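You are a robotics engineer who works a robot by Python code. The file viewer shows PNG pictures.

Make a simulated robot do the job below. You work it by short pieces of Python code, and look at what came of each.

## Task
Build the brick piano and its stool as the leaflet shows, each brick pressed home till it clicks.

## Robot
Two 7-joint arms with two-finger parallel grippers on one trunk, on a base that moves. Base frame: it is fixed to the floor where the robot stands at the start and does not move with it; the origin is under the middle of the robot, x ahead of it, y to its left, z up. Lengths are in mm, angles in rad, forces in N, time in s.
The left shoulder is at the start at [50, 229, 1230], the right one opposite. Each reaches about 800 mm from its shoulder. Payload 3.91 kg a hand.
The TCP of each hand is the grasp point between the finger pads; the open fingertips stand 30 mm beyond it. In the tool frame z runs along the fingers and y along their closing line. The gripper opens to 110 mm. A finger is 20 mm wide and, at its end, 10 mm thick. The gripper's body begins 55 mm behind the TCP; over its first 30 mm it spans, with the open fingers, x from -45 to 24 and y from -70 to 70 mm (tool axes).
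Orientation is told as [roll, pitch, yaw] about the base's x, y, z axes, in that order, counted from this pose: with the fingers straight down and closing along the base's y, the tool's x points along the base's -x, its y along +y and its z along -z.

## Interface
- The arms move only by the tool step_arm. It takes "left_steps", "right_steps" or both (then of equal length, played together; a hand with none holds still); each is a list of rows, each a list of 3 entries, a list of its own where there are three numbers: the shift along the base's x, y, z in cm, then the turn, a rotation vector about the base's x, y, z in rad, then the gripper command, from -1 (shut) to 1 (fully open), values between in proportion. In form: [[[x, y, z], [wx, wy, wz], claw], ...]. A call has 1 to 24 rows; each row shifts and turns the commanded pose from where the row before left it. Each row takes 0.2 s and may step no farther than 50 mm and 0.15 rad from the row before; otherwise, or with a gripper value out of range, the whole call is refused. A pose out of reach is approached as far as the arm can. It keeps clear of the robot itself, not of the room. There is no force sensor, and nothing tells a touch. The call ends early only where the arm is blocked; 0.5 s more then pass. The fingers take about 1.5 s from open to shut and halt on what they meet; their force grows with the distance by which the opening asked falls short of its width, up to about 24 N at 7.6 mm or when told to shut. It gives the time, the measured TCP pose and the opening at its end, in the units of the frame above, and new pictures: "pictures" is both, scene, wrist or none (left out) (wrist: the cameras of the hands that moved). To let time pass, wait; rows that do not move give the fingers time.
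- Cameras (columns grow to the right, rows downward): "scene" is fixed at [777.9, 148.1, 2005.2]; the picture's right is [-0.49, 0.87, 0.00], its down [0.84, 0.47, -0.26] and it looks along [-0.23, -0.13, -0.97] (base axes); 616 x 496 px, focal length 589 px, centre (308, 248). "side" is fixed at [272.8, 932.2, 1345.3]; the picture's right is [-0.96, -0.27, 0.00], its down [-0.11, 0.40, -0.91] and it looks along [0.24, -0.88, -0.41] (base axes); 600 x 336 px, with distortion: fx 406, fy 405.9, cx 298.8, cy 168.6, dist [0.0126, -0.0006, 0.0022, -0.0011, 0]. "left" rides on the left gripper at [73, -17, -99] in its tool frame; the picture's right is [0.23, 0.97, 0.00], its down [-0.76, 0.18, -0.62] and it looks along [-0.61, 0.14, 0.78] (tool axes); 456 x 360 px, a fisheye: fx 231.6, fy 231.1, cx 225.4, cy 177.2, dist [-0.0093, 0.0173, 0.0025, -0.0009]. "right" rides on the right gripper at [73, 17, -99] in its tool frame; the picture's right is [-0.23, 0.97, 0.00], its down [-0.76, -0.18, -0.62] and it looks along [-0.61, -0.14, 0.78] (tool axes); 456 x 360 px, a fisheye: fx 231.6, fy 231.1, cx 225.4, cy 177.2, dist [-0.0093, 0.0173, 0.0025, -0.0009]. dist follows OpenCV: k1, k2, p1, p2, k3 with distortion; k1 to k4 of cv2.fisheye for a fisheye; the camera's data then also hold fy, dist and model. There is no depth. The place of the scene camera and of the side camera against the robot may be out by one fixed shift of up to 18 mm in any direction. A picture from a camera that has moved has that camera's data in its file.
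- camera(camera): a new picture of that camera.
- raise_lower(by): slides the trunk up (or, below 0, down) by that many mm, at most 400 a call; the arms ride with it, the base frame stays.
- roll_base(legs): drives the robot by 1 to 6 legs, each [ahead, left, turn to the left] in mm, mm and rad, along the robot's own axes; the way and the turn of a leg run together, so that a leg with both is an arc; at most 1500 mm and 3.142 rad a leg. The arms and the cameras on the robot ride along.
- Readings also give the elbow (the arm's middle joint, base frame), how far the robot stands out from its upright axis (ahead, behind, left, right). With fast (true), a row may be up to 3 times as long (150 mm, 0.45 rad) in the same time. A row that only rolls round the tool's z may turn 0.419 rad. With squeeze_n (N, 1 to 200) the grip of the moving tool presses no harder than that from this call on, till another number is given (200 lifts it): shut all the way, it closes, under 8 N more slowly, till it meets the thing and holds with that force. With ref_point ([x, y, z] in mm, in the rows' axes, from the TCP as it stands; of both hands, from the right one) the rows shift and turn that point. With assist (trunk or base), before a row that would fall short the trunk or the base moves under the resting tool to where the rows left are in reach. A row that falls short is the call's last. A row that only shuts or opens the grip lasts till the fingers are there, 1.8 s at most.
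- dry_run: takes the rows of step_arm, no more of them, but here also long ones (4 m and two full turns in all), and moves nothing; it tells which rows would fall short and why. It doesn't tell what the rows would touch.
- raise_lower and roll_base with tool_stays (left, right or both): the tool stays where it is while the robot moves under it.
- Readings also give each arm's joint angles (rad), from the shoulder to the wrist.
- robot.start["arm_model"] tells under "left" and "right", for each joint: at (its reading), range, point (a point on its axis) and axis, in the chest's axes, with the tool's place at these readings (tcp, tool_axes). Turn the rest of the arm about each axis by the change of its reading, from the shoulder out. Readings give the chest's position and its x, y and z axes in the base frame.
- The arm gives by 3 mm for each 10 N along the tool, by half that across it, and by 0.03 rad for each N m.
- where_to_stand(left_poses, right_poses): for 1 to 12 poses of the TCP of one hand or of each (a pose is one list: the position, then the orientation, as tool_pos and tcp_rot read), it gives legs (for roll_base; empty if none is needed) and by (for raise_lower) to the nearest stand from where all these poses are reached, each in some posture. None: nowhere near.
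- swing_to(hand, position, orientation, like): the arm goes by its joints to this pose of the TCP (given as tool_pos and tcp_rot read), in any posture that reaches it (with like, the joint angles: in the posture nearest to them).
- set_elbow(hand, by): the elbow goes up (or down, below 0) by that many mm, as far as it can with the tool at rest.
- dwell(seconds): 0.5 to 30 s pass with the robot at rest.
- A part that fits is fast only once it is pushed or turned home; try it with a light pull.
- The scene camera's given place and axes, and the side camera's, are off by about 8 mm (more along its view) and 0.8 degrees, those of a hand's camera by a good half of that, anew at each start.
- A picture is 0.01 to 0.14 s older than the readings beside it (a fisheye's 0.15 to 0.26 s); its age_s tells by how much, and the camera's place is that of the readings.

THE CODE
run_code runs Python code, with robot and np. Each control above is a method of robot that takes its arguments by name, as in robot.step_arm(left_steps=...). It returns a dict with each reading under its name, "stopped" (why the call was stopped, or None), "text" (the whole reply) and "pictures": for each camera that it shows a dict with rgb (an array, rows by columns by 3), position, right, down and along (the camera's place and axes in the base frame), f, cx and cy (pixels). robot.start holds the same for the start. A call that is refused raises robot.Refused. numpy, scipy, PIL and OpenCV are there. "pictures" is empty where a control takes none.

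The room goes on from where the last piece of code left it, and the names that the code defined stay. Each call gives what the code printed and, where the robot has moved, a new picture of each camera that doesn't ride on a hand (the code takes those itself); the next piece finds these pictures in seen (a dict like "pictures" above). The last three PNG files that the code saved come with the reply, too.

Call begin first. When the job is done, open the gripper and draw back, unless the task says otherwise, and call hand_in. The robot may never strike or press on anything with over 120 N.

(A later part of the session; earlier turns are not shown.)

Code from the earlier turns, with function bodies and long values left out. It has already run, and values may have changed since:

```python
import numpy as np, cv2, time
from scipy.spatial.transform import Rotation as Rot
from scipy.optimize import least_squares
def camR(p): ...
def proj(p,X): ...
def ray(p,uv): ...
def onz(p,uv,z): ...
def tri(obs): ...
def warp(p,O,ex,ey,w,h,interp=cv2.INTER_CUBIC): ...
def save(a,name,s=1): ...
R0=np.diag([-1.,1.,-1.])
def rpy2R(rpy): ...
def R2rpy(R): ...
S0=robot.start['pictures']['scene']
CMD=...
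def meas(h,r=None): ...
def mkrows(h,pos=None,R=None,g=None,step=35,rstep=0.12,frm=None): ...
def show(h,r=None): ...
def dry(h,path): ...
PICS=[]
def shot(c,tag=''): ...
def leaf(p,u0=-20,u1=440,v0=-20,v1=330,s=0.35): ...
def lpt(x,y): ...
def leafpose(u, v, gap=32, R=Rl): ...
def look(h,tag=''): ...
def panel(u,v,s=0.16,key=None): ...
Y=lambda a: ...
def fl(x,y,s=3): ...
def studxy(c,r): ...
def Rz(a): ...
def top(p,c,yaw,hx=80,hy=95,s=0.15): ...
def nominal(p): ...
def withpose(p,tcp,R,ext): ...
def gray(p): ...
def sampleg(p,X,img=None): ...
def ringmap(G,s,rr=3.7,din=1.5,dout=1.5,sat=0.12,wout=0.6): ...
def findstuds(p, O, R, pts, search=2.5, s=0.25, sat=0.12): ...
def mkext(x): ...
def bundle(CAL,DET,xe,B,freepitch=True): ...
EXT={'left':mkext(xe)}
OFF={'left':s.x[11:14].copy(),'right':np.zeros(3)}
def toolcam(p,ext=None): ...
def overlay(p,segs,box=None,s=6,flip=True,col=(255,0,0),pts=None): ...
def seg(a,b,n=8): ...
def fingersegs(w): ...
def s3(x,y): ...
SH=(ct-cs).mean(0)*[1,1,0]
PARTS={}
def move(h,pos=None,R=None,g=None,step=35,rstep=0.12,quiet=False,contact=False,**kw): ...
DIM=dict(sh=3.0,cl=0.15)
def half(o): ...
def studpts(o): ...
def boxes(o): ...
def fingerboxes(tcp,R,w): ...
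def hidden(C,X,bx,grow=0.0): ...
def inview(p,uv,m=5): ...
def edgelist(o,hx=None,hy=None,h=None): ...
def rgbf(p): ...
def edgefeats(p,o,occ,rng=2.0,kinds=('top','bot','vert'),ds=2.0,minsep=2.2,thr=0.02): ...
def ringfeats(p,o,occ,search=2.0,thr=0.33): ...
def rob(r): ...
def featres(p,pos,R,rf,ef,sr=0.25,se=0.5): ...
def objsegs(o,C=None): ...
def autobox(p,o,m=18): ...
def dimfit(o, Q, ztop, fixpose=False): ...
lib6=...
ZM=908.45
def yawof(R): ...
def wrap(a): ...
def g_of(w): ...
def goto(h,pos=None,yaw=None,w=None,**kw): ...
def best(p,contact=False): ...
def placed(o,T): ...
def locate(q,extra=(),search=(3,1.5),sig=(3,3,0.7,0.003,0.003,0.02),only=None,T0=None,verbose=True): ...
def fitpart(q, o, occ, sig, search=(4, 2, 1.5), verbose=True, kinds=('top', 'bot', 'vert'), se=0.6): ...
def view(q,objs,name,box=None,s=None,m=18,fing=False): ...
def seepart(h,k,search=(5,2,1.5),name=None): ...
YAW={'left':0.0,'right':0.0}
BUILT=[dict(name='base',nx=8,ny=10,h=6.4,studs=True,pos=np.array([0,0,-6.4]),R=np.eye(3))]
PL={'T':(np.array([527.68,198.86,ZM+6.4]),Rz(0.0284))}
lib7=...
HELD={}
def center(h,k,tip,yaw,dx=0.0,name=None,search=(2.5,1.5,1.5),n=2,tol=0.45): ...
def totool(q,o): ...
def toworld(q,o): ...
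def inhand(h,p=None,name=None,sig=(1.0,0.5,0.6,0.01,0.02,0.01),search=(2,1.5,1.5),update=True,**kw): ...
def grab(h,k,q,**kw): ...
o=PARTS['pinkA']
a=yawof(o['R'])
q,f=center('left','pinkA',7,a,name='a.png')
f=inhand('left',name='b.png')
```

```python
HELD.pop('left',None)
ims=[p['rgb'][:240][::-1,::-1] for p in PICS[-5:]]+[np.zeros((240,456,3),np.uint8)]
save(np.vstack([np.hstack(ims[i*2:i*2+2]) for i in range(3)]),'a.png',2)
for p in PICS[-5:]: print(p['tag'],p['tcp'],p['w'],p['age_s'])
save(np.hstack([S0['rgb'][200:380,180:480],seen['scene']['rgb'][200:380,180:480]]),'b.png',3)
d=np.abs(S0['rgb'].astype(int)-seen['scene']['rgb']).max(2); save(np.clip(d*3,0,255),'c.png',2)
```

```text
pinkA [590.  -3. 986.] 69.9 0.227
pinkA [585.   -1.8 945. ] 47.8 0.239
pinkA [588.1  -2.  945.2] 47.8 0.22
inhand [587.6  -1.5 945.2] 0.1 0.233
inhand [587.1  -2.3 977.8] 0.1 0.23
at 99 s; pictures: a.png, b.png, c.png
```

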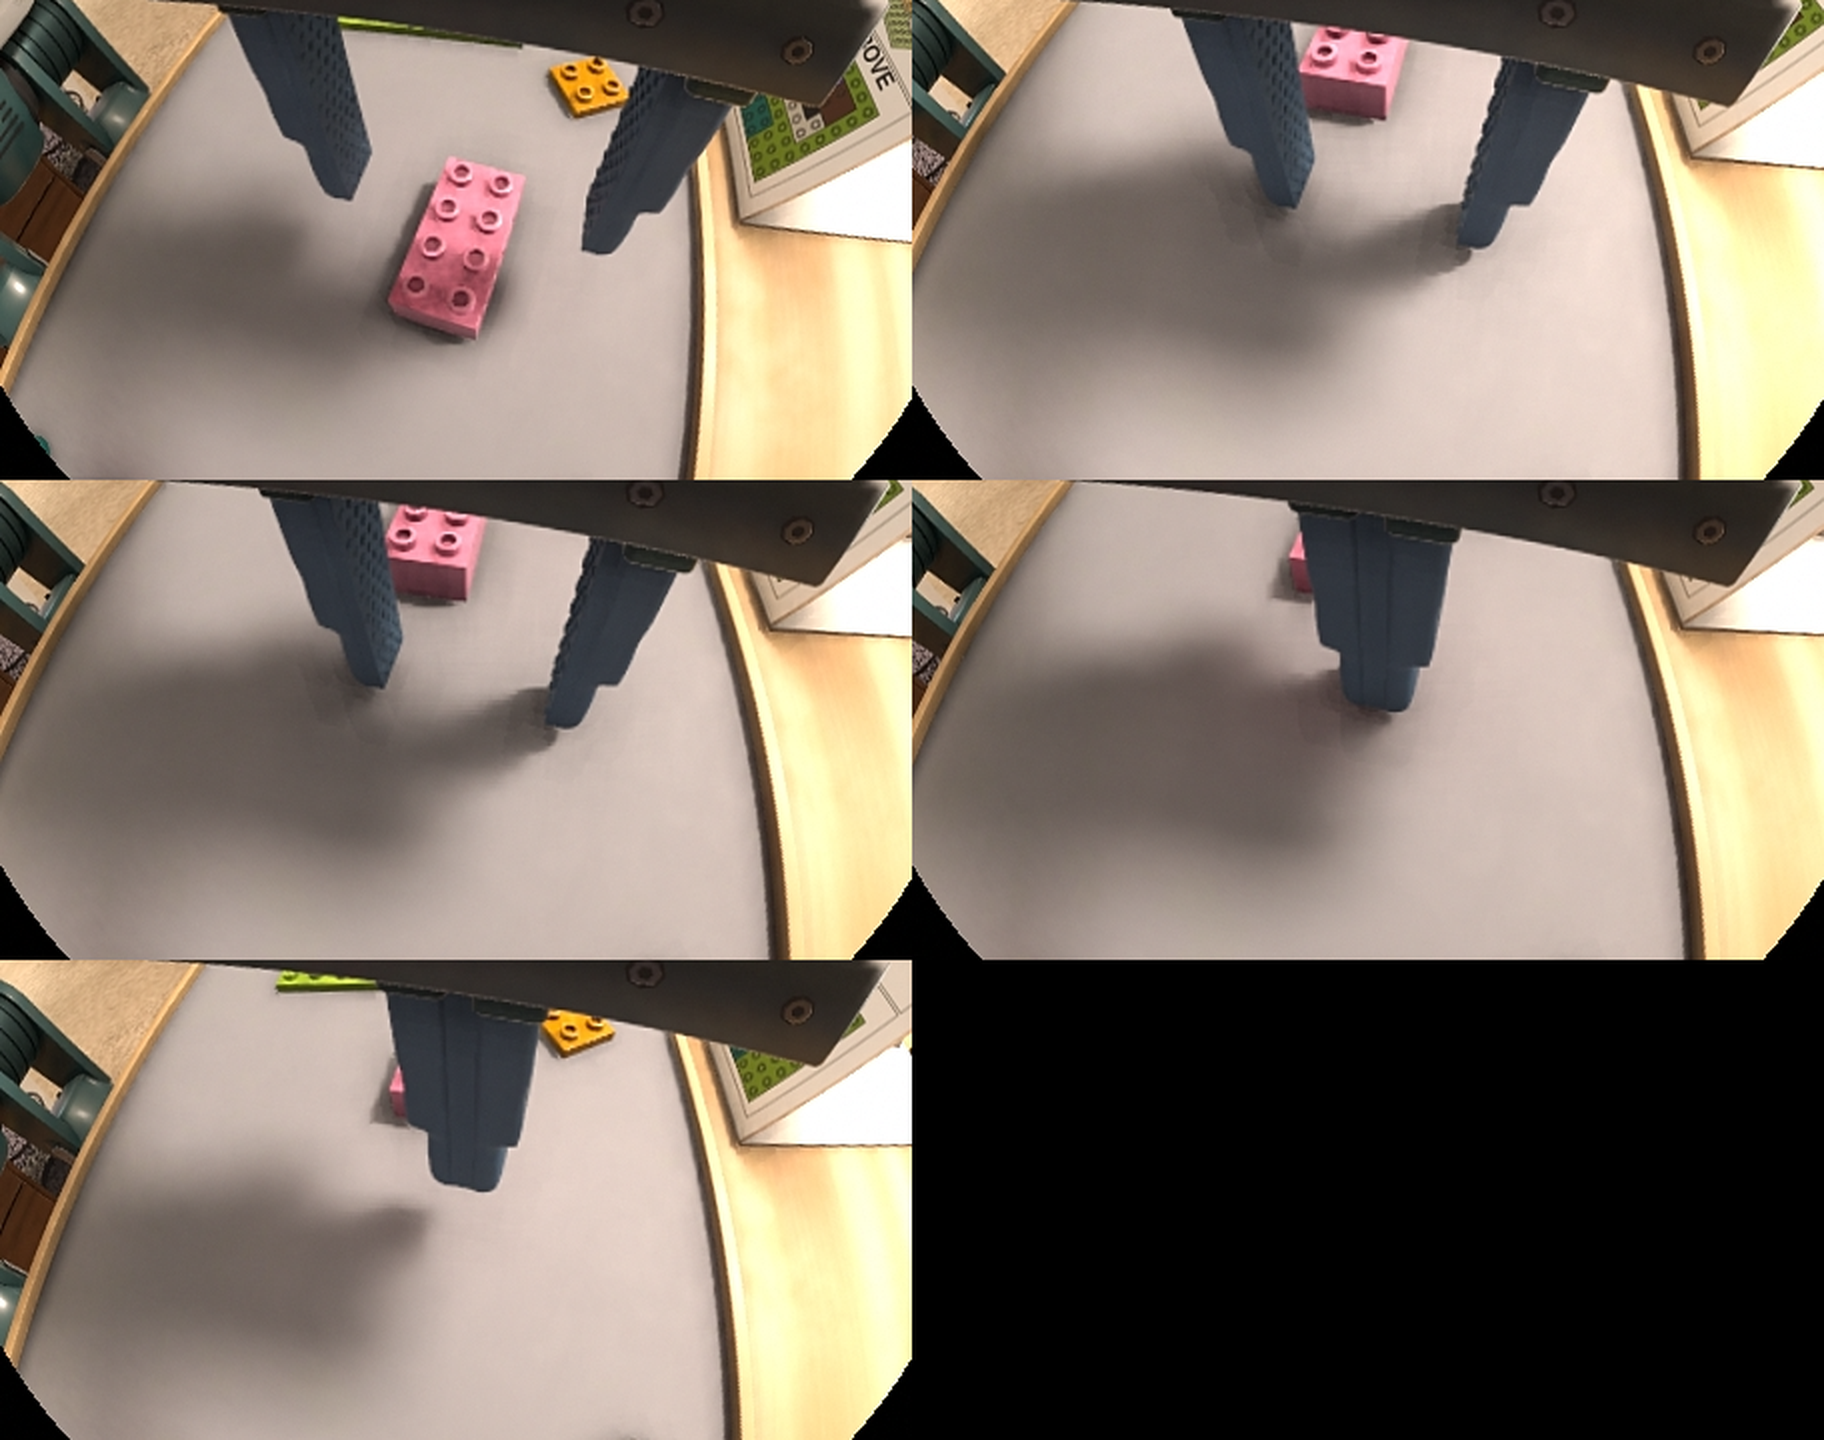

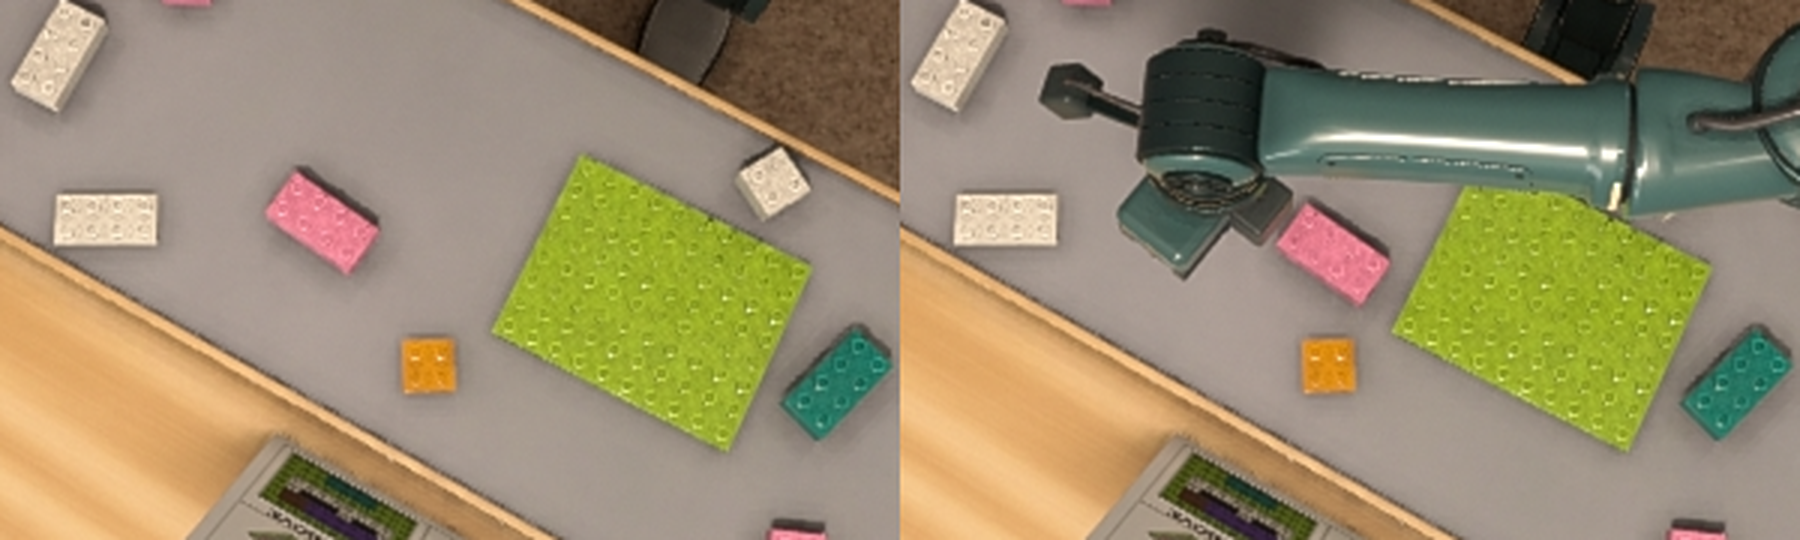

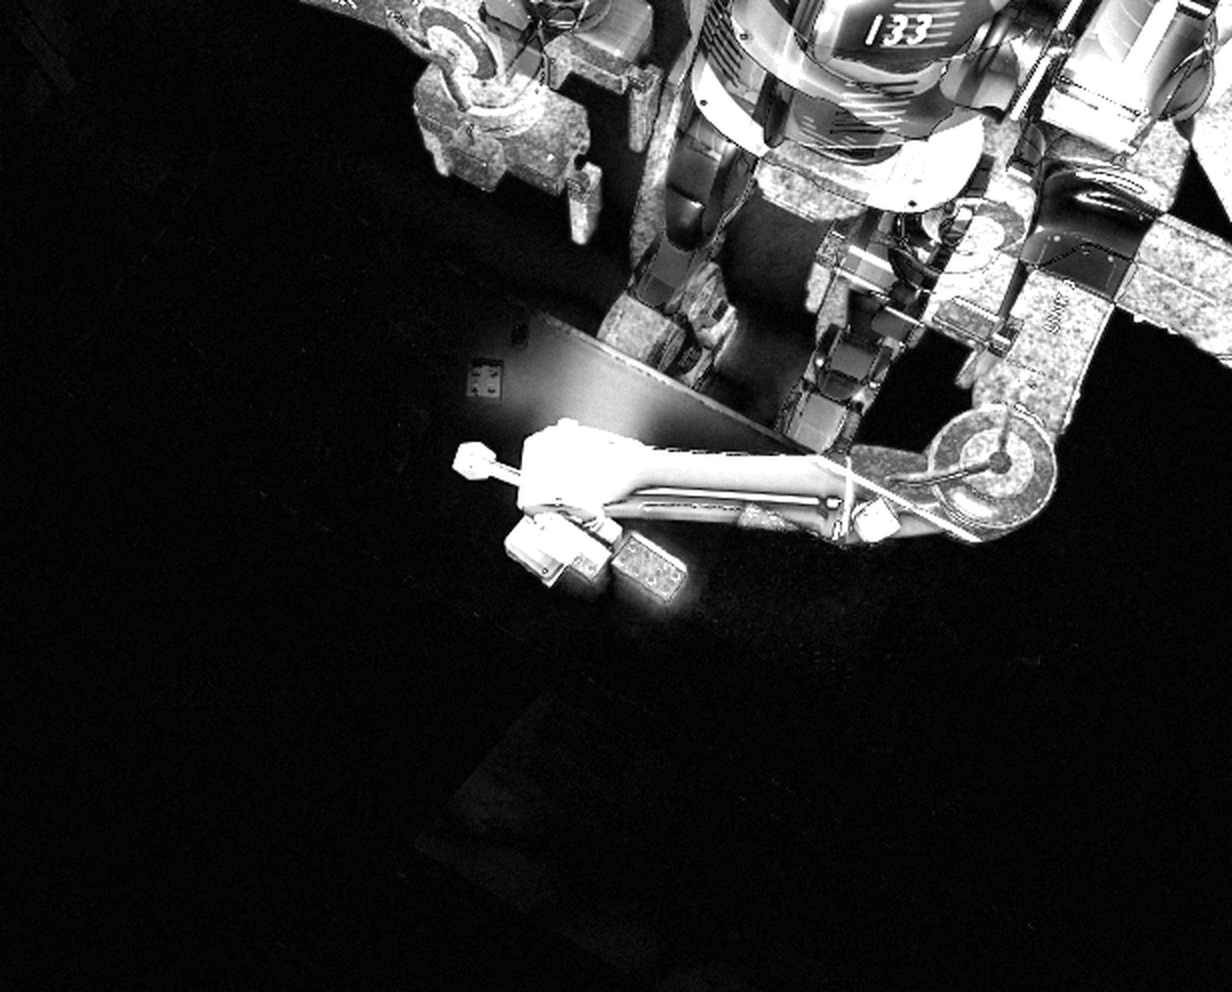

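```python
lib8=r'''
def seepart(h,k,search=(5,2,1.5),name=None,minstud=None,sigz=0.5):
    q=best(look(h,k)); o=PARTS[k]; o['pos'][2]=ZM; o['R']=Rz(yawof(o['R']))
    f=fitpart(q,o,fingerboxes(q['tcp'],q['R'],q['w']),(6,6,sigz,.003,.003,.15),search)
    if name: view(q,[f],name,m=28)
    ns=len(studpts(o)); need=minstud if minstud is not None else (ns+1)//2
    if len(f['fe'][0]['P'])<need or (ns==0 and len(f['fe'][1]['P'])<20):
        save(q['rgb'][::-1,::-1],'lost.png',2); raise RuntimeError('part not found: '+k)
    o['pos']=f['pos'].copy(); o['R']=Rz(yawof(f['R'])); o['zfit']=f['pos'][2]
    return q,f
def grab(h,k,q,**kw):
    o=totool(q,dict(PARTS[k],pos=np.array([*PARTS[k]['pos'][:2],PARTS[k]['zfit']]))); o['pos'][1]=0
    o['R']=np.round(o['R']) if k!='round' else R0.copy(); HELD[h]=o
    r=move(h,g=-1,contact=True,**kw); wd=2*np.abs(o['R'][1,:2]*half(o)).sum()
    if not (wd-4.5<r[h+'_gripper_width']<wd+1.5): raise RuntimeError(f'grip width {r[h+"_gripper_width"]} for {wd}')
'''
open('lib8.py','w').write(lib8); exec(lib8)
o=PARTS['pinkA']; A=onz(S0,[(1333-900)/3+180,252/3+200],ZM+19.2)+SH; print(A)
o['pos'][:2]=A[:2]-[3,0]; o['R']=Rz(1.457)
goto('left',[*o['pos'][:2],985],1.457,w=70)
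q,f=seepart('left','pinkA',name='a.png')
```

```text
[571.47322278  66.43931656 927.65      ]
left t=100.3 pos=[567.3  66.9 985.5] rot=[-0.004, 0.003, 1.456] w=70.1 err=[-1.2  0.5  0.5] rerr=[-0.003 -0.004 -0.001] stop=None
  pinkA pos [571.02  67.15 908.16] d [ 2.54  0.7  -0.29] turn(mrad) [ 1.   0.2 -2. ] studs 8 edges 115 rms 0.36 sd [0.05 0.12 0.25] [2.6 2.9 2.3]
at 101 s; pictures: scene, side, a.png
```

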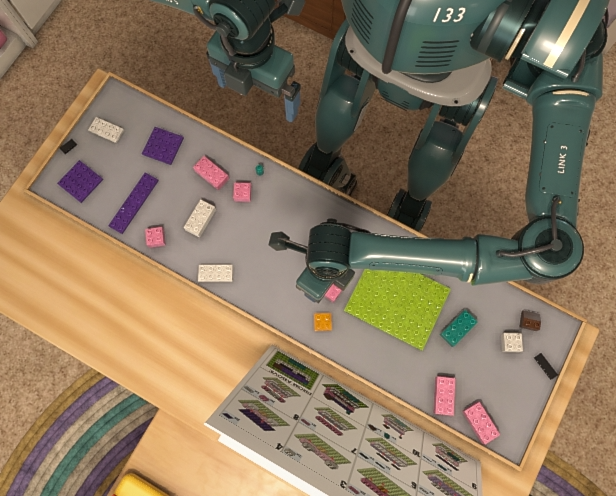

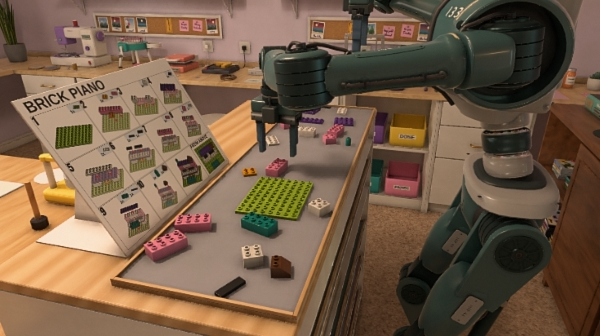

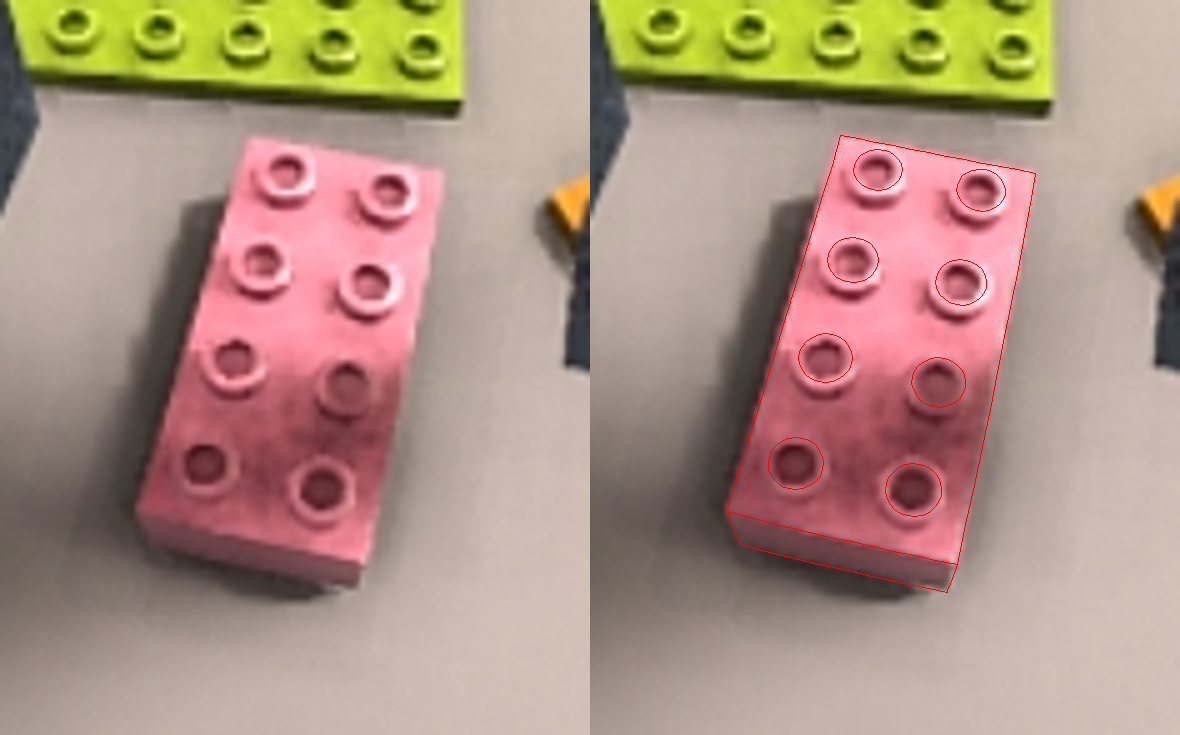

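```python
o=PARTS['pinkA']; a=yawof(o['R'])
goto('left',[*o['pos'][:2],966],a,w=48,step=10)
q,f=seepart('left','pinkA',(3,1.5))
goto('left',[*o['pos'][:2],ZM+37],a,step=10)
q,f=center('left','pinkA',7,a,name='a.png')
grab('left','pinkA',q)
f=inhand('left')
move('left',CMD['left'][0]+[0,0,30],step=10)
f=inhand('left',name='b.png'); print(f['R'].round(4))
```

```text
left t=101.6 pos=[572.1  67.6 965.5] rot=[-0.002, 0.002, 1.454] w=47.6 err=[ 1.1  0.4 -0.5] rerr=[-0.002 -0.002 -0.001] stop=None
  pinkA pos [570.72  67.   908.06] d [-0.29 -0.18 -0.39] turn(mrad) [ 2.2  0.7 -0.3] studs 8 edges 119 rms 0.42 sd [0.05 0.12 0.21] [2.6 2.8 2.1]
left t=103.0 pos=[571.7  66.5 946. ] rot=[-0.002, 0.002, 1.454] w=47.6 err=[ 1.  -0.5  0.5] rerr=[-0.002 -0.002 -0.001] stop=None
  pinkA pos [570.45  67.51 907.68] d [-0.25  0.49 -0.77] turn(mrad) [ 2.3  1.5 -0.9] studs 8 edges 124 rms 0.51 sd [0.05 0.12 0.18] [2.5 2.7 1.8]
  corr [-0.54  0.79 -0.99] -0.0006
  pinkA pos [570.95  67.15 907.89] d [ 0.52 -0.38 -0.56] turn(mrad) [ 2.5  1.6 -0.1] studs 8 edges 124 rms 0.49 sd [0.05 0.11 0.17] [2.5 2.7 1.8]
  corr [ 0.29 -0.32  0.21] -0.0005
left t=105.0 pos=[571.4  67.  945. ] rot=[-0.002, 0.002, 1.454] w=30.6 err=[ 1.2 -0.8  0.5] rerr=[-0.002 -0.002 -0.   ] stop=None
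  pinkA pos [ 0.04 -0.04 36.88] d [-0.1  -0.13  0.1 ] turn(mrad) [ -9.6 -10.6   1.9] studs 8 edges 88 rms 0.52 sd [0.13 0.09 0.21] [6.  4.1 2.1]
left t=106.5 pos=[570.1  68.2 975.1] rot=[-0.002, 0.002, 1.456] w=30.5 err=[-0.1  0.4  0.6] rerr=[-0.002 -0.002  0.002] stop=None
  pinkA pos [-3.00e-02  7.00e-02  3.69e+01] d [-0.04  0.07  0.02] turn(mrad) [-3.9 -2.8 -0.2] studs 8 edges 89 rms 0.55 sd [0.14 0.09 0.21] [6.  4.  2.2]
[[-0.9999 -0.0016  0.0133]
 [-0.0018  0.9999 -0.0135]
 [-0.0133 -0.0136 -0.9998]]
at 107 s; pictures: scene, side, a.png, b.png
```

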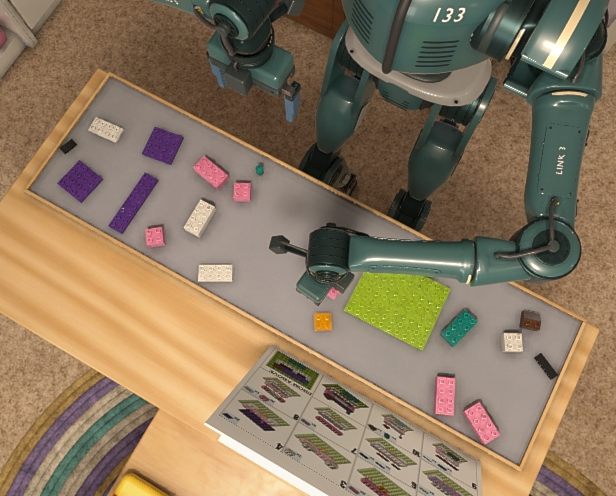

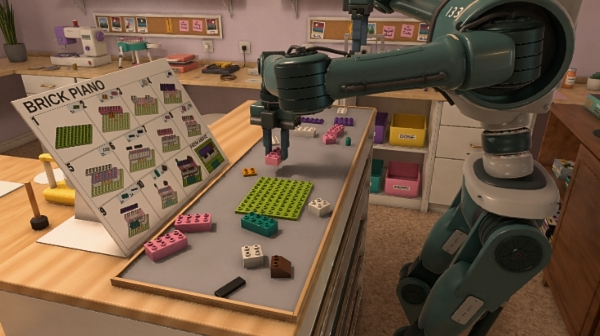

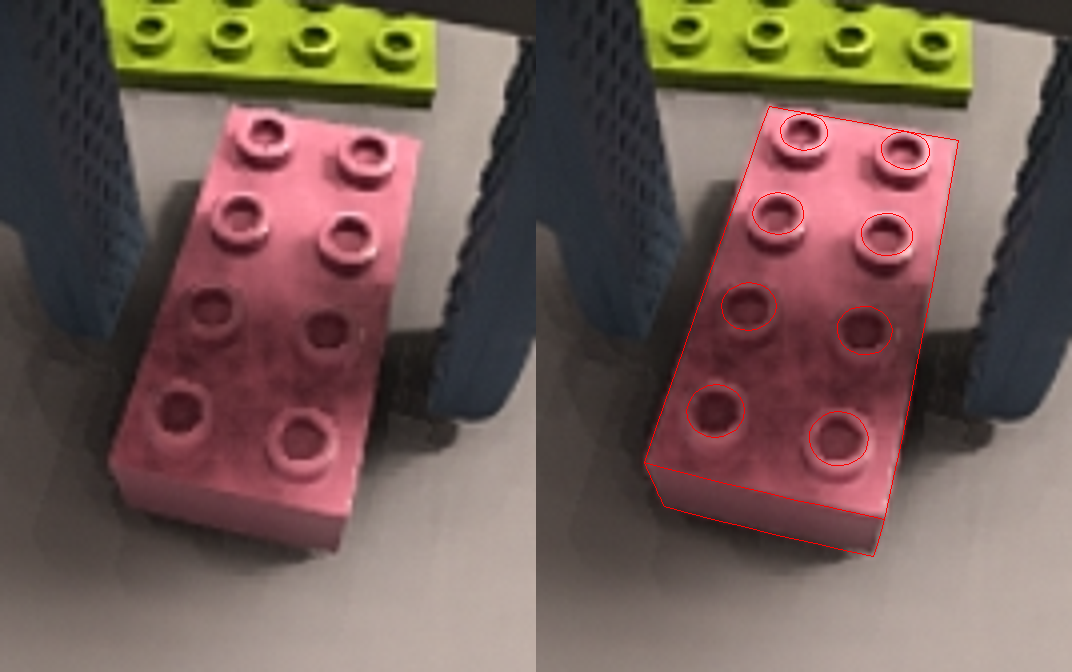

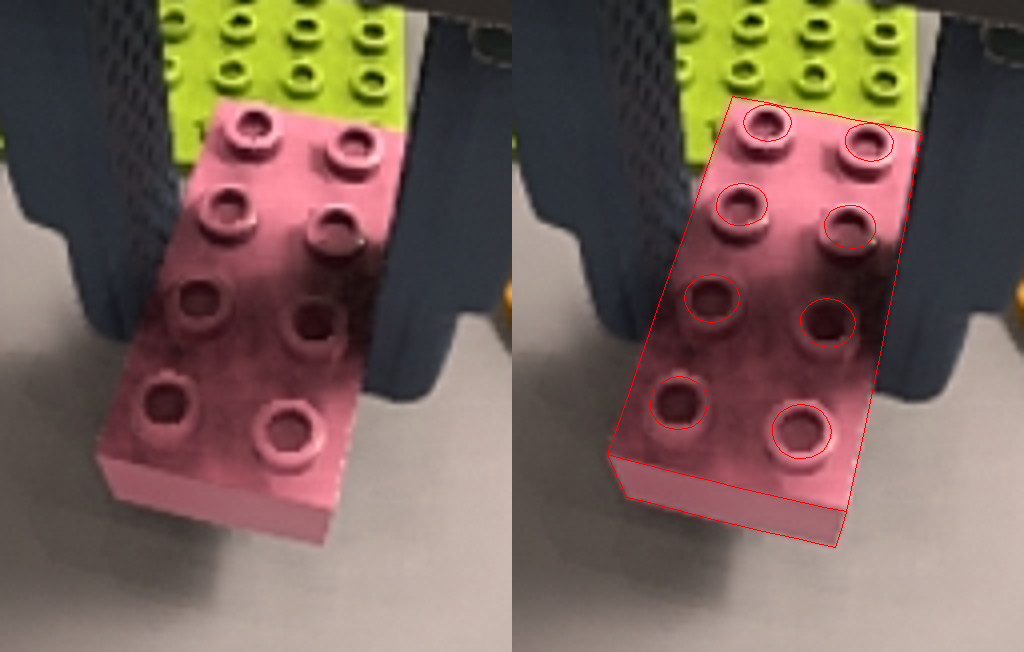

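```python
lib9=r'''
def slot(k,c0,c1,r0,r1,z,yaw=np.pi/2):
    o=PARTS[k]; return dict(name=k,nx=o['nx'],ny=o['ny'],h=o['h'],studs=o['studs'],pos=np.array([(3.5-(r0+r1)/2)*16,(4.5-(c0+c1)/2)*16,z]),R=Rz(yaw))
SL={o['name']:o for o in [slot('pinkA',1,4,1,2,0),slot('pinkB',5,8,1,2,0),slot('orange',4,5,3,4,0,0),slot('white1',1,2,3,4,0,0),slot('white2',7,8,3,4,0,0),
 slot('purpA',1,4,1,4,19.2),slot('purpB',5,8,1,4,19.2),slot('wplA',1,4,3,4,25.6),slot('wplB',5,8,3,4,25.6),slot('tile2',2,3,3,3,32.0),slot('tile3',5,7,3,3,32.0),
 slot('pinkC',1,4,1,2,25.6),slot('pinkD',5,8,1,2,25.6),slot('pink1',1,2,1,2,44.8),slot('wbrick',3,6,1,2,44.8),slot('pink2',7,8,1,2,44.8),
 slot('teal',3,6,6,7,0),slot('long',1,8,1,2,64.0),slot('round',1,1,1,1,70.4),slot('slope',7,8,1,2,70.4,-np.pi/2)]}
def symang(o): return 2*np.pi if o['name']=='slope' else (np.pi/2 if o['nx']==o['ny'] else np.pi)
def relerr(T,ow,t):
    e=T[1].T@(ow['pos']-T[0])-t['pos']; Rr=T[1].T@ow['R']; sy=symang(t)
    da=(yawof(Rr)-yawof(t['R'])+sy/2)%sy-sy/2
    return e,da,np.array([-Rr[1,2],Rr[0,2]])
TIGHT=(1.0,0.15,0.6,0.002,0.003,0.004)
def gauge(h,name=None,contact=False,refit=False,sig=None,search=(3,1.5),**kw):
    p=look(h,'gauge'); q=best(p,contact)
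    if refit: inhand(h,p,sig=sig or TIGHT,**kw)
    ow=toworld(q,HELD[h]); T,n=locate(q,[ow],search=search,sig=(3,3,1.5 if contact else 0.7,.003,.003,.02),verbose=False)
    if n<8: save(q['rgb'][::-1,::-1],'lost.png',2); raise RuntimeError('plate not seen')
    t=SL[ow['name']]; e,da,tl=relerr(T,ow,t)
    print(f"  off {e.round(2)} yaw {da*1000:.1f} tilt {(tl*1000).round(1)} | plate {T[0].round(2)} {yawof(T[1]):.4f} n={n} | tcp-cmd {(p['tcp']-p['cmd'][0]).round(1)} w {p['w']}")
    if name: view(q,[ow]+[placed(o,T) for o in BUILT],name,m=30)
    return q,T,e,da
def above(h,dz,yaw=None,**kw):
    o=HELD[h]; t=placed(SL[o['name']],PL['T'])
    y0=YAW[h] if yaw is None else yaw; sy=symang(t)
    a=y0+((yawof(t['R'])-yawof(Y(y0)@o['R'])+sy/2)%sy-sy/2)
    P=t['pos']+[0,0,dz]-Y(a)@o['pos']-OFF[h]
    return goto(h,P,a,**kw)
def align(h,dz,n=4,tol=0.2,name=None,bias=(0,0)):
    for i in range(n):
        q,T,e,da=gauge(h,name); e=e-[bias[0],bias[1],dz]
        if np.abs(e[:2]).max()<tol and abs(e[2])<0.5 and abs(da)<0.004: break
        if np.abs(e[:2]).max()>6: raise RuntimeError('large error')
        if i<n-1: goto(h,CMD[h][0]-T[1]@e,YAW[h]-da,quiet=True)
    return q,T,e,da
'''
open('lib9.py','w').write(lib9); exec(lib9)
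o=HELD['left']; o['R']=np.round(o['R']); o['pos']=np.array([0.1,0,36.8])
f=inhand('left',PICS[-1],sig=TIGHT); print(f['R'].round(4))
above('left',25,np.pi/2)
gauge('left')
above('left',8,step=10)
q,T,e,da=align('left',7,name='a.png')
```

```text
pinkA pos [ 0.23 -0.16 36.75] d [ 0.16 -0.17 -0.05] turn(mrad) [-1.1 -3.6  2.1] studs 8 edges 88 rms 0.63 sd [0.12 0.06 0.2 ] [1.9 2.5 1.9]
[[-1.     -0.0021  0.0036]
 [-0.0021  1.     -0.0011]
 [-0.0036 -0.0012 -1.    ]]
left t=108.5 pos=[561.2 232.6 977.6] rot=[0.001, 0.006, 1.599] w=30.5 err=[2.6 0.6 1. ] rerr=[-0.006  0.001 -0.002] stop=None
  off [ 0.75 -0.96 25.61] yaw -2.9 tilt [-1.1  2.2] | plate [527.91 199.93 914.59] 0.0299 n=48 | tcp-cmd [2.6 0.7 0.9] w 30.5
left t=109.8 pos=[559.1 231.5 959.5] rot=[0.002, 0.007, 1.599] w=30.5 err=[ 0.5 -0.5 -0.1] rerr=[-0.007  0.002 -0.002] stop=None
  off [ 0.4  -0.53  8.68] yaw -3.3 tilt [-1.6  1.5] | plate [527.53 198.88 914.15] 0.0309 n=46 | tcp-cmd [ 0.5 -0.7  0. ] w 30.5
  off [-0.13  0.2   6.78] yaw -3.4 tilt [-1.6  1. ] | plate [527.48 198.95 914.5 ] 0.0324 n=45 | tcp-cmd [-0.1  0.1  0.3] w 30.5
at 111 s; pictures: scene, side, a.png
```

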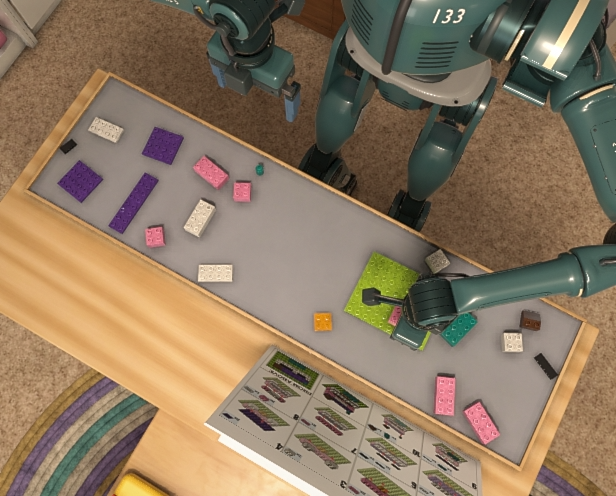

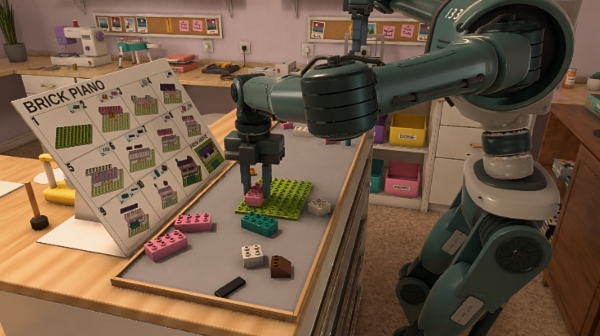

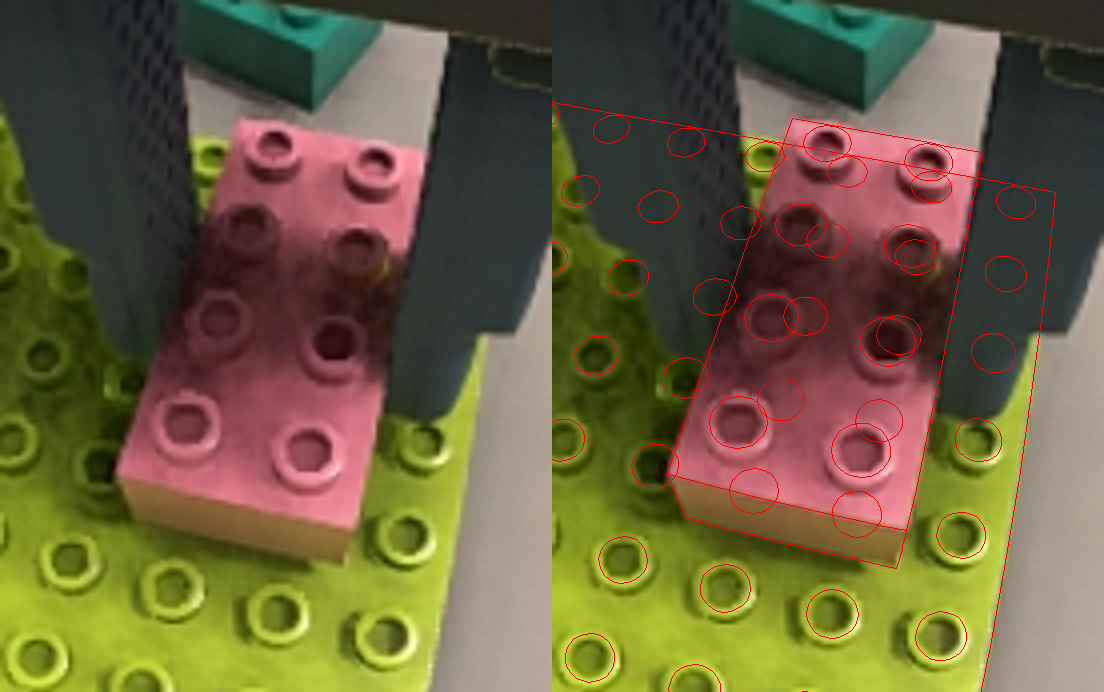

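```python
z0=CMD['left'][0][2]-e[2]-7
for i in range(7):
    move('left',CMD['left'][0]+[0,0,-1.5],contact=True,quiet=True)
    print('cmd height',round(CMD['left'][0][2]-z0,1),end=' ')
    q,T,e,da=gauge('left','a.png',contact=True,refit=True,sig=(0.5,0.15,1,0.003,0.01,0.004),verbose=False)
    print('     inhand',HELD['left']['pos'].round(2))
```

```text
cmd height 5.3   off [-0.13  0.43  5.51] yaw -3.4 tilt [2.4 4. ] | plate [528.08 199.37 914.31] 0.0292 n=45 | tcp-cmd [0.7 0.6 0.2] w 30.5
     inhand [ 0.13 -0.15 36.85]
cmd height 3.8   off [-0.09  0.2   3.57] yaw -4.9 tilt [5.  5.1] | plate [528.09 199.57 915.51] 0.0326 n=45 | tcp-cmd [0.7 0.6 1. ] w 30.5
     inhand [ 0.04 -0.1  36.89]
cmd height 2.3   off [-0.13  0.25  3.45] yaw -4.2 tilt [6.4 5.6] | plate [528.15 199.57 915.46] 0.0326 n=45 | tcp-cmd [0.7 0.6 2.4] w 30.5
     inhand [-1.000e-02 -5.000e-02  3.696e+01]
cmd height 0.8   off [-0.17  0.28  3.23] yaw -3.5 tilt [7.8 6.3] | plate [528.1  199.65 915.54] 0.0316 n=45 | tcp-cmd [0.7 0.6 3.8] w 30.5
     inhand [-0.04 -0.   37.03]
cmd height -0.7   off [-0.19  0.29  3.19] yaw -3.4 tilt [8.8 7. ] | plate [528.17 199.56 915.46] 0.0316 n=45 | tcp-cmd [0.7 0.5 5.2] w 30.5
     inhand [-7.000e-02  3.000e-02  3.702e+01]
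cmd height -2.2   off [-0.21  0.29  3.11] yaw -3.4 tilt [8.8 7.9] | plate [528.16 199.56 915.45] 0.0315 n=45 | tcp-cmd [0.7 0.5 6.6] w 30.5
     inhand [-0.06  0.06 37.02]
cmd height -3.7   off [-0.24  0.31  2.87] yaw -2.7 tilt [8.6 9. ] | plate [528.15 199.57 915.55] 0.0313 n=45 | tcp-cmd [0.7 0.5 8. ] w 30.5
     inhand [-0.08  0.1  37.06]
at 118 s; pictures: scene, side, a.png
```

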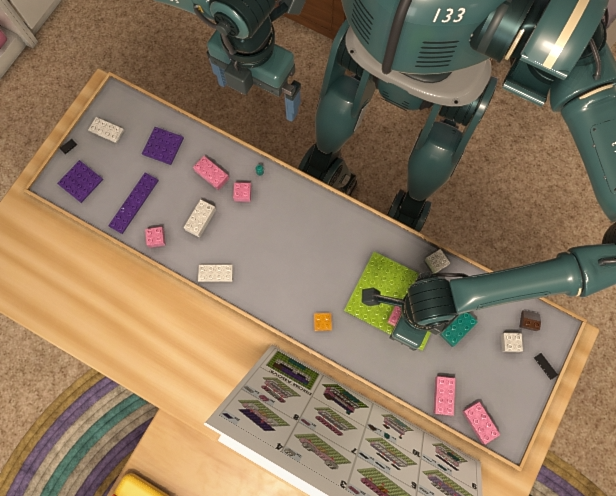

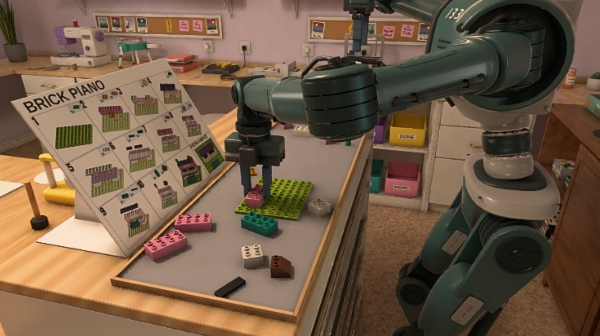

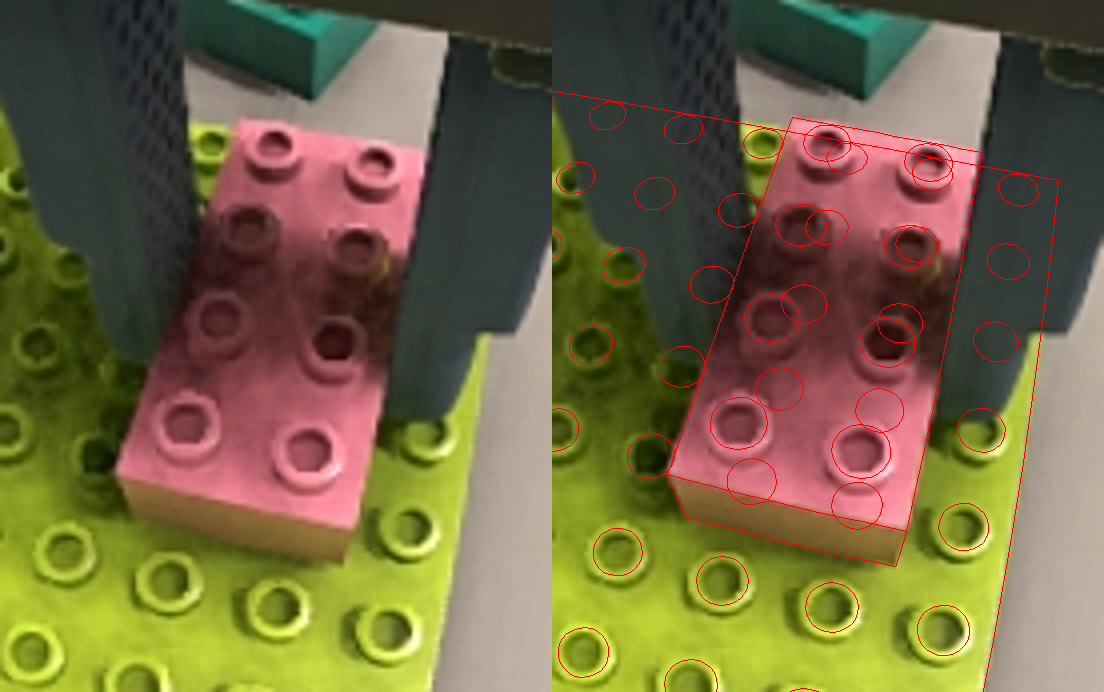

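```python
for i in range(5):
    move('left',CMD['left'][0]+[0,0,-2],contact=True,quiet=True)
    print('cmd height',round(CMD['left'][0][2]-z0,1),end=' ')
    q,T,e,da=gauge('left','a.png',contact=True,refit=True,sig=(0.5,0.15,2,0.003,0.01,0.004),verbose=False)
    print('     inhand',HELD['left']['pos'].round(2),q['tcp'])
    if e[2]<0.6: break
```

```text
cmd height -5.7   off [-0.26  0.28  2.87] yaw -2.5 tilt [10.4  8.8] | plate [527.35 197.89 914.53] 0.0322 n=45 | tcp-cmd [-0.2 -1.2  8.9] w 30.5
     inhand [-0.06  0.11 36.94] [558.  231.3 954.3]
cmd height -7.7   off [-0.29  0.27  2.68] yaw -1.7 tilt [8.2 9.4] | plate [527.35 197.89 914.55] 0.0320 n=45 | tcp-cmd [-0.2 -1.2 10.8] w 30.5
     inhand [-0.04  0.13 37.  ] [558.  231.3 954.2]
cmd height -9.7   off [-0.28  0.28  2.45] yaw -2.2 tilt [8.6 9.5] | plate [527.44 197.9  914.57] 0.0321 n=45 | tcp-cmd [-0.1 -1.2 12.6] w 30.5
     inhand [-0.07  0.15 37.03] [558.1 231.3 954. ]
cmd height -11.7   off [-0.23  0.24 -0.14] yaw -3.4 tilt [ 9.8 10.8] | plate [528.11 198.02 914.31] 0.0319 n=45 | tcp-cmd [ 0.6 -1.1 11.6] w 30.5
     inhand [-0.04  0.11 36.88] [558.8 231.4 951. ]
at 121 s; pictures: scene, side, a.png
```

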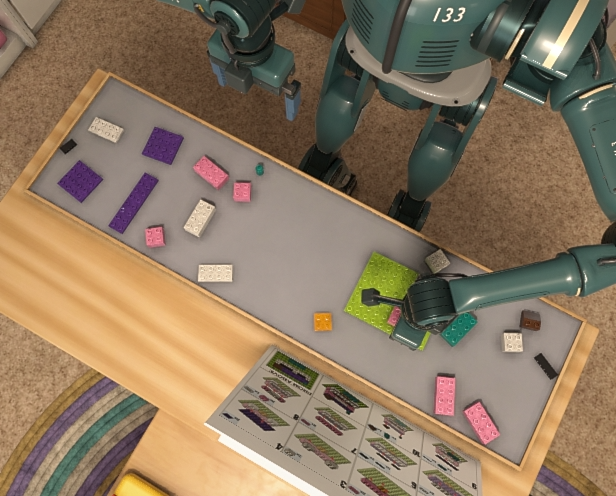

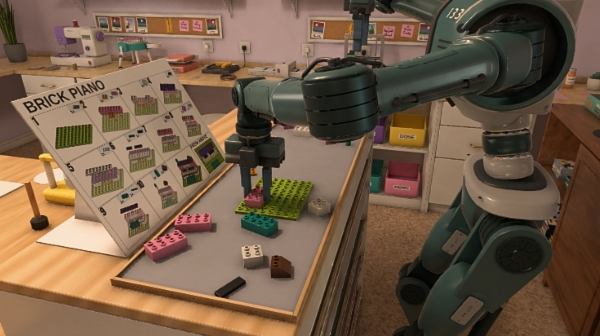

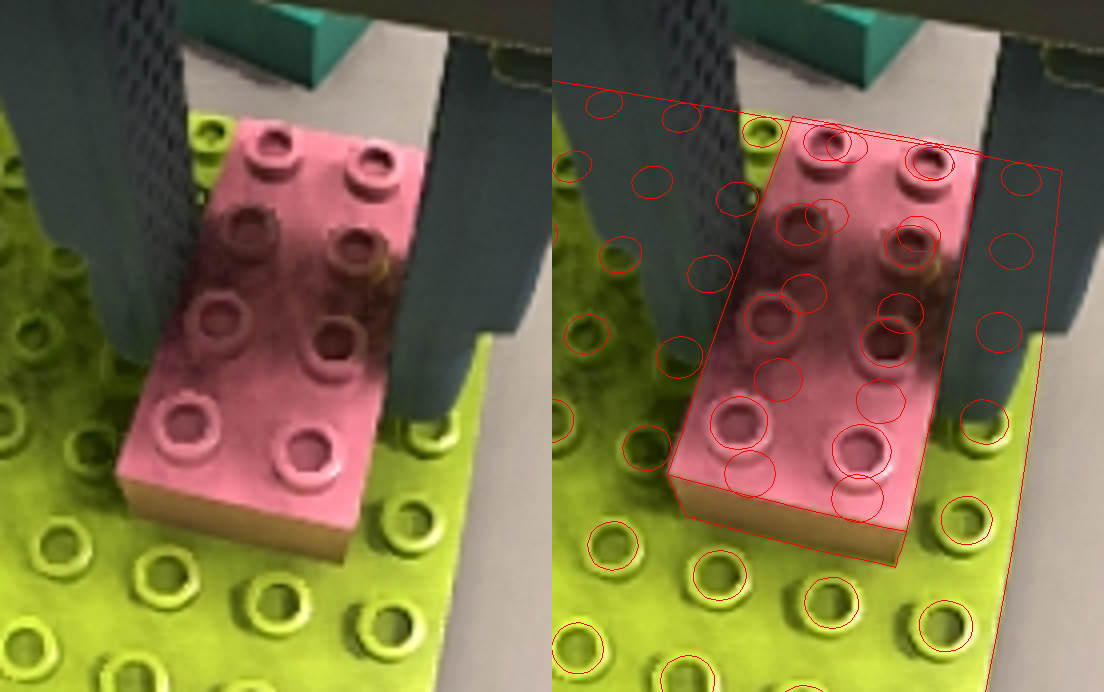

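```python
P=CMD['left'][0].copy(); P[2]=z0+0.3
move('left',P,contact=True,step=4); gauge('left',contact=True)
move('left',P+[0,0,1.7],contact=True,step=4); gauge('left',contact=True)
move('left',P+[0,0,-0.5],contact=True,step=4); gauge('left',contact=True)
goto('left',w=42,contact=True)
move('left',CMD['left'][0]+[0,0,30],step=10)
BUILT.append(SL['pinkA']); HELD.pop('left')
lib10=r'''
def check(h,names,name=None,sig=(1,1,3,.01,.01,.01),p=None):
    q=best(p or look(h,'check')); others=[o['name'] for o in BUILT if o['name'] not in names]
    T,n=locate(q,only=others,verbose=True); W=[placed(o,T) for o in BUILT]; F=[]
    for ow in W:
        if ow['name'] not in names: continue
        occ=fingerboxes(q['tcp'],q['R'],q['w']+1.5)+[b for z in W if z is not ow for b in boxes(z)]
        f=fitpart(q,ow,occ,sig,(3,2,1.5),verbose=False,kinds=('top',)); e,da,tl=relerr(T,f,SL[ow['name']]); F.append(f)
        print(f"  CHECK {ow['name']} off {e.round(2)} yaw {da*1000:.1f} tilt {(tl*1000).round(1)} studs {len(f['fe'][0]['P'])} edges {len(f['fe'][1]['P'])} sdz {f['sd'][2]:.2f}")
    if name: view(q,[w for w in W if w['name'] in names]+[w for w in W if w['name'] not in names and w['name']!='base'],name,m=40)
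    if n>=15: PL['T']=(np.array([T[0][0],T[0][1],ZM+6.4]),Rz(yawof(T[1])))
    return q,T,F
'''
open('lib10.py','w').write(lib10); exec(lib10)
goto('left',w=80)
q,T,F=check('left',['pinkA'],'a.png',sig=(0.3,0.3,3,.01,.01,.01))
```

```text
left t=122.2 pos=[558.8 231.5 951.1] rot=[-0.003, 0.005, 1.599] w=30.5 err=[ 0.6 -1.  -0.3] rerr=[-0.005 -0.003 -0.006] stop=None
  off [-0.27  0.25 -0.23] yaw -3.3 tilt [ 9.5 12. ] | plate [527.97 198.27 914.55] 0.0298 n=45 | tcp-cmd [ 0.6 -0.9 -0.3] w 30.5
left t=123.2 pos=[559.6 232.2 954.8] rot=[0.003, 0.009, 1.598] w=30.5 err=[ 1.4 -0.3  1.7] rerr=[-0.009  0.003 -0.007] stop=None
  off [-0.27  0.25 -0.29] yaw -3.1 tilt [ 8.6 12.7] | plate [528.76 198.76 918.45] 0.0286 n=45 | tcp-cmd [ 1.5 -0.3  1.7] w 30.5
left t=124.2 pos=[557.9 231.9 951.1] rot=[0.0, 0.004, 1.601] w=30.5 err=[-0.3 -0.6  0.2] rerr=[-0.004 -0.    -0.004] stop=None
  off [-0.27  0.24 -0.26] yaw -3.1 tilt [ 9.2 12.5] | plate [527.03 198.44 914.61] 0.0296 n=45 | tcp-cmd [-0.3 -0.7  0.2] w 30.5
left t=125.3 pos=[557.9 231.7 951.2] rot=[0.0, 0.006, 1.599] w=41.4 err=[-0.3 -0.8  0.3] rerr=[-0.006 -0.    -0.006] stop=None
left t=126.3 pos=[557.5 231.4 982.1] rot=[0.0, 0.006, 1.599] w=41.4 err=[-0.7 -1.1  1.2] rerr=[-0.006 -0.    -0.006] stop=None
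left t=127.3 pos=[557.7 231.3 982.4] rot=[0.0, 0.006, 1.599] w=79.8 err=[-0.5 -1.2  1.5] rerr=[-0.006 -0.    -0.006] stop=None
  plate [528.01 199.65 914.64] yaw 0.0311 tilt [0.3 0.6] studs 49 rms 0.09px
  CHECK pinkA off [-0.17 -0.26  0.13] yaw -2.2 tilt [-2.5  6.6] studs 8 edges 92 sdz 0.29
at 128 s; pictures: scene, side, a.png
```

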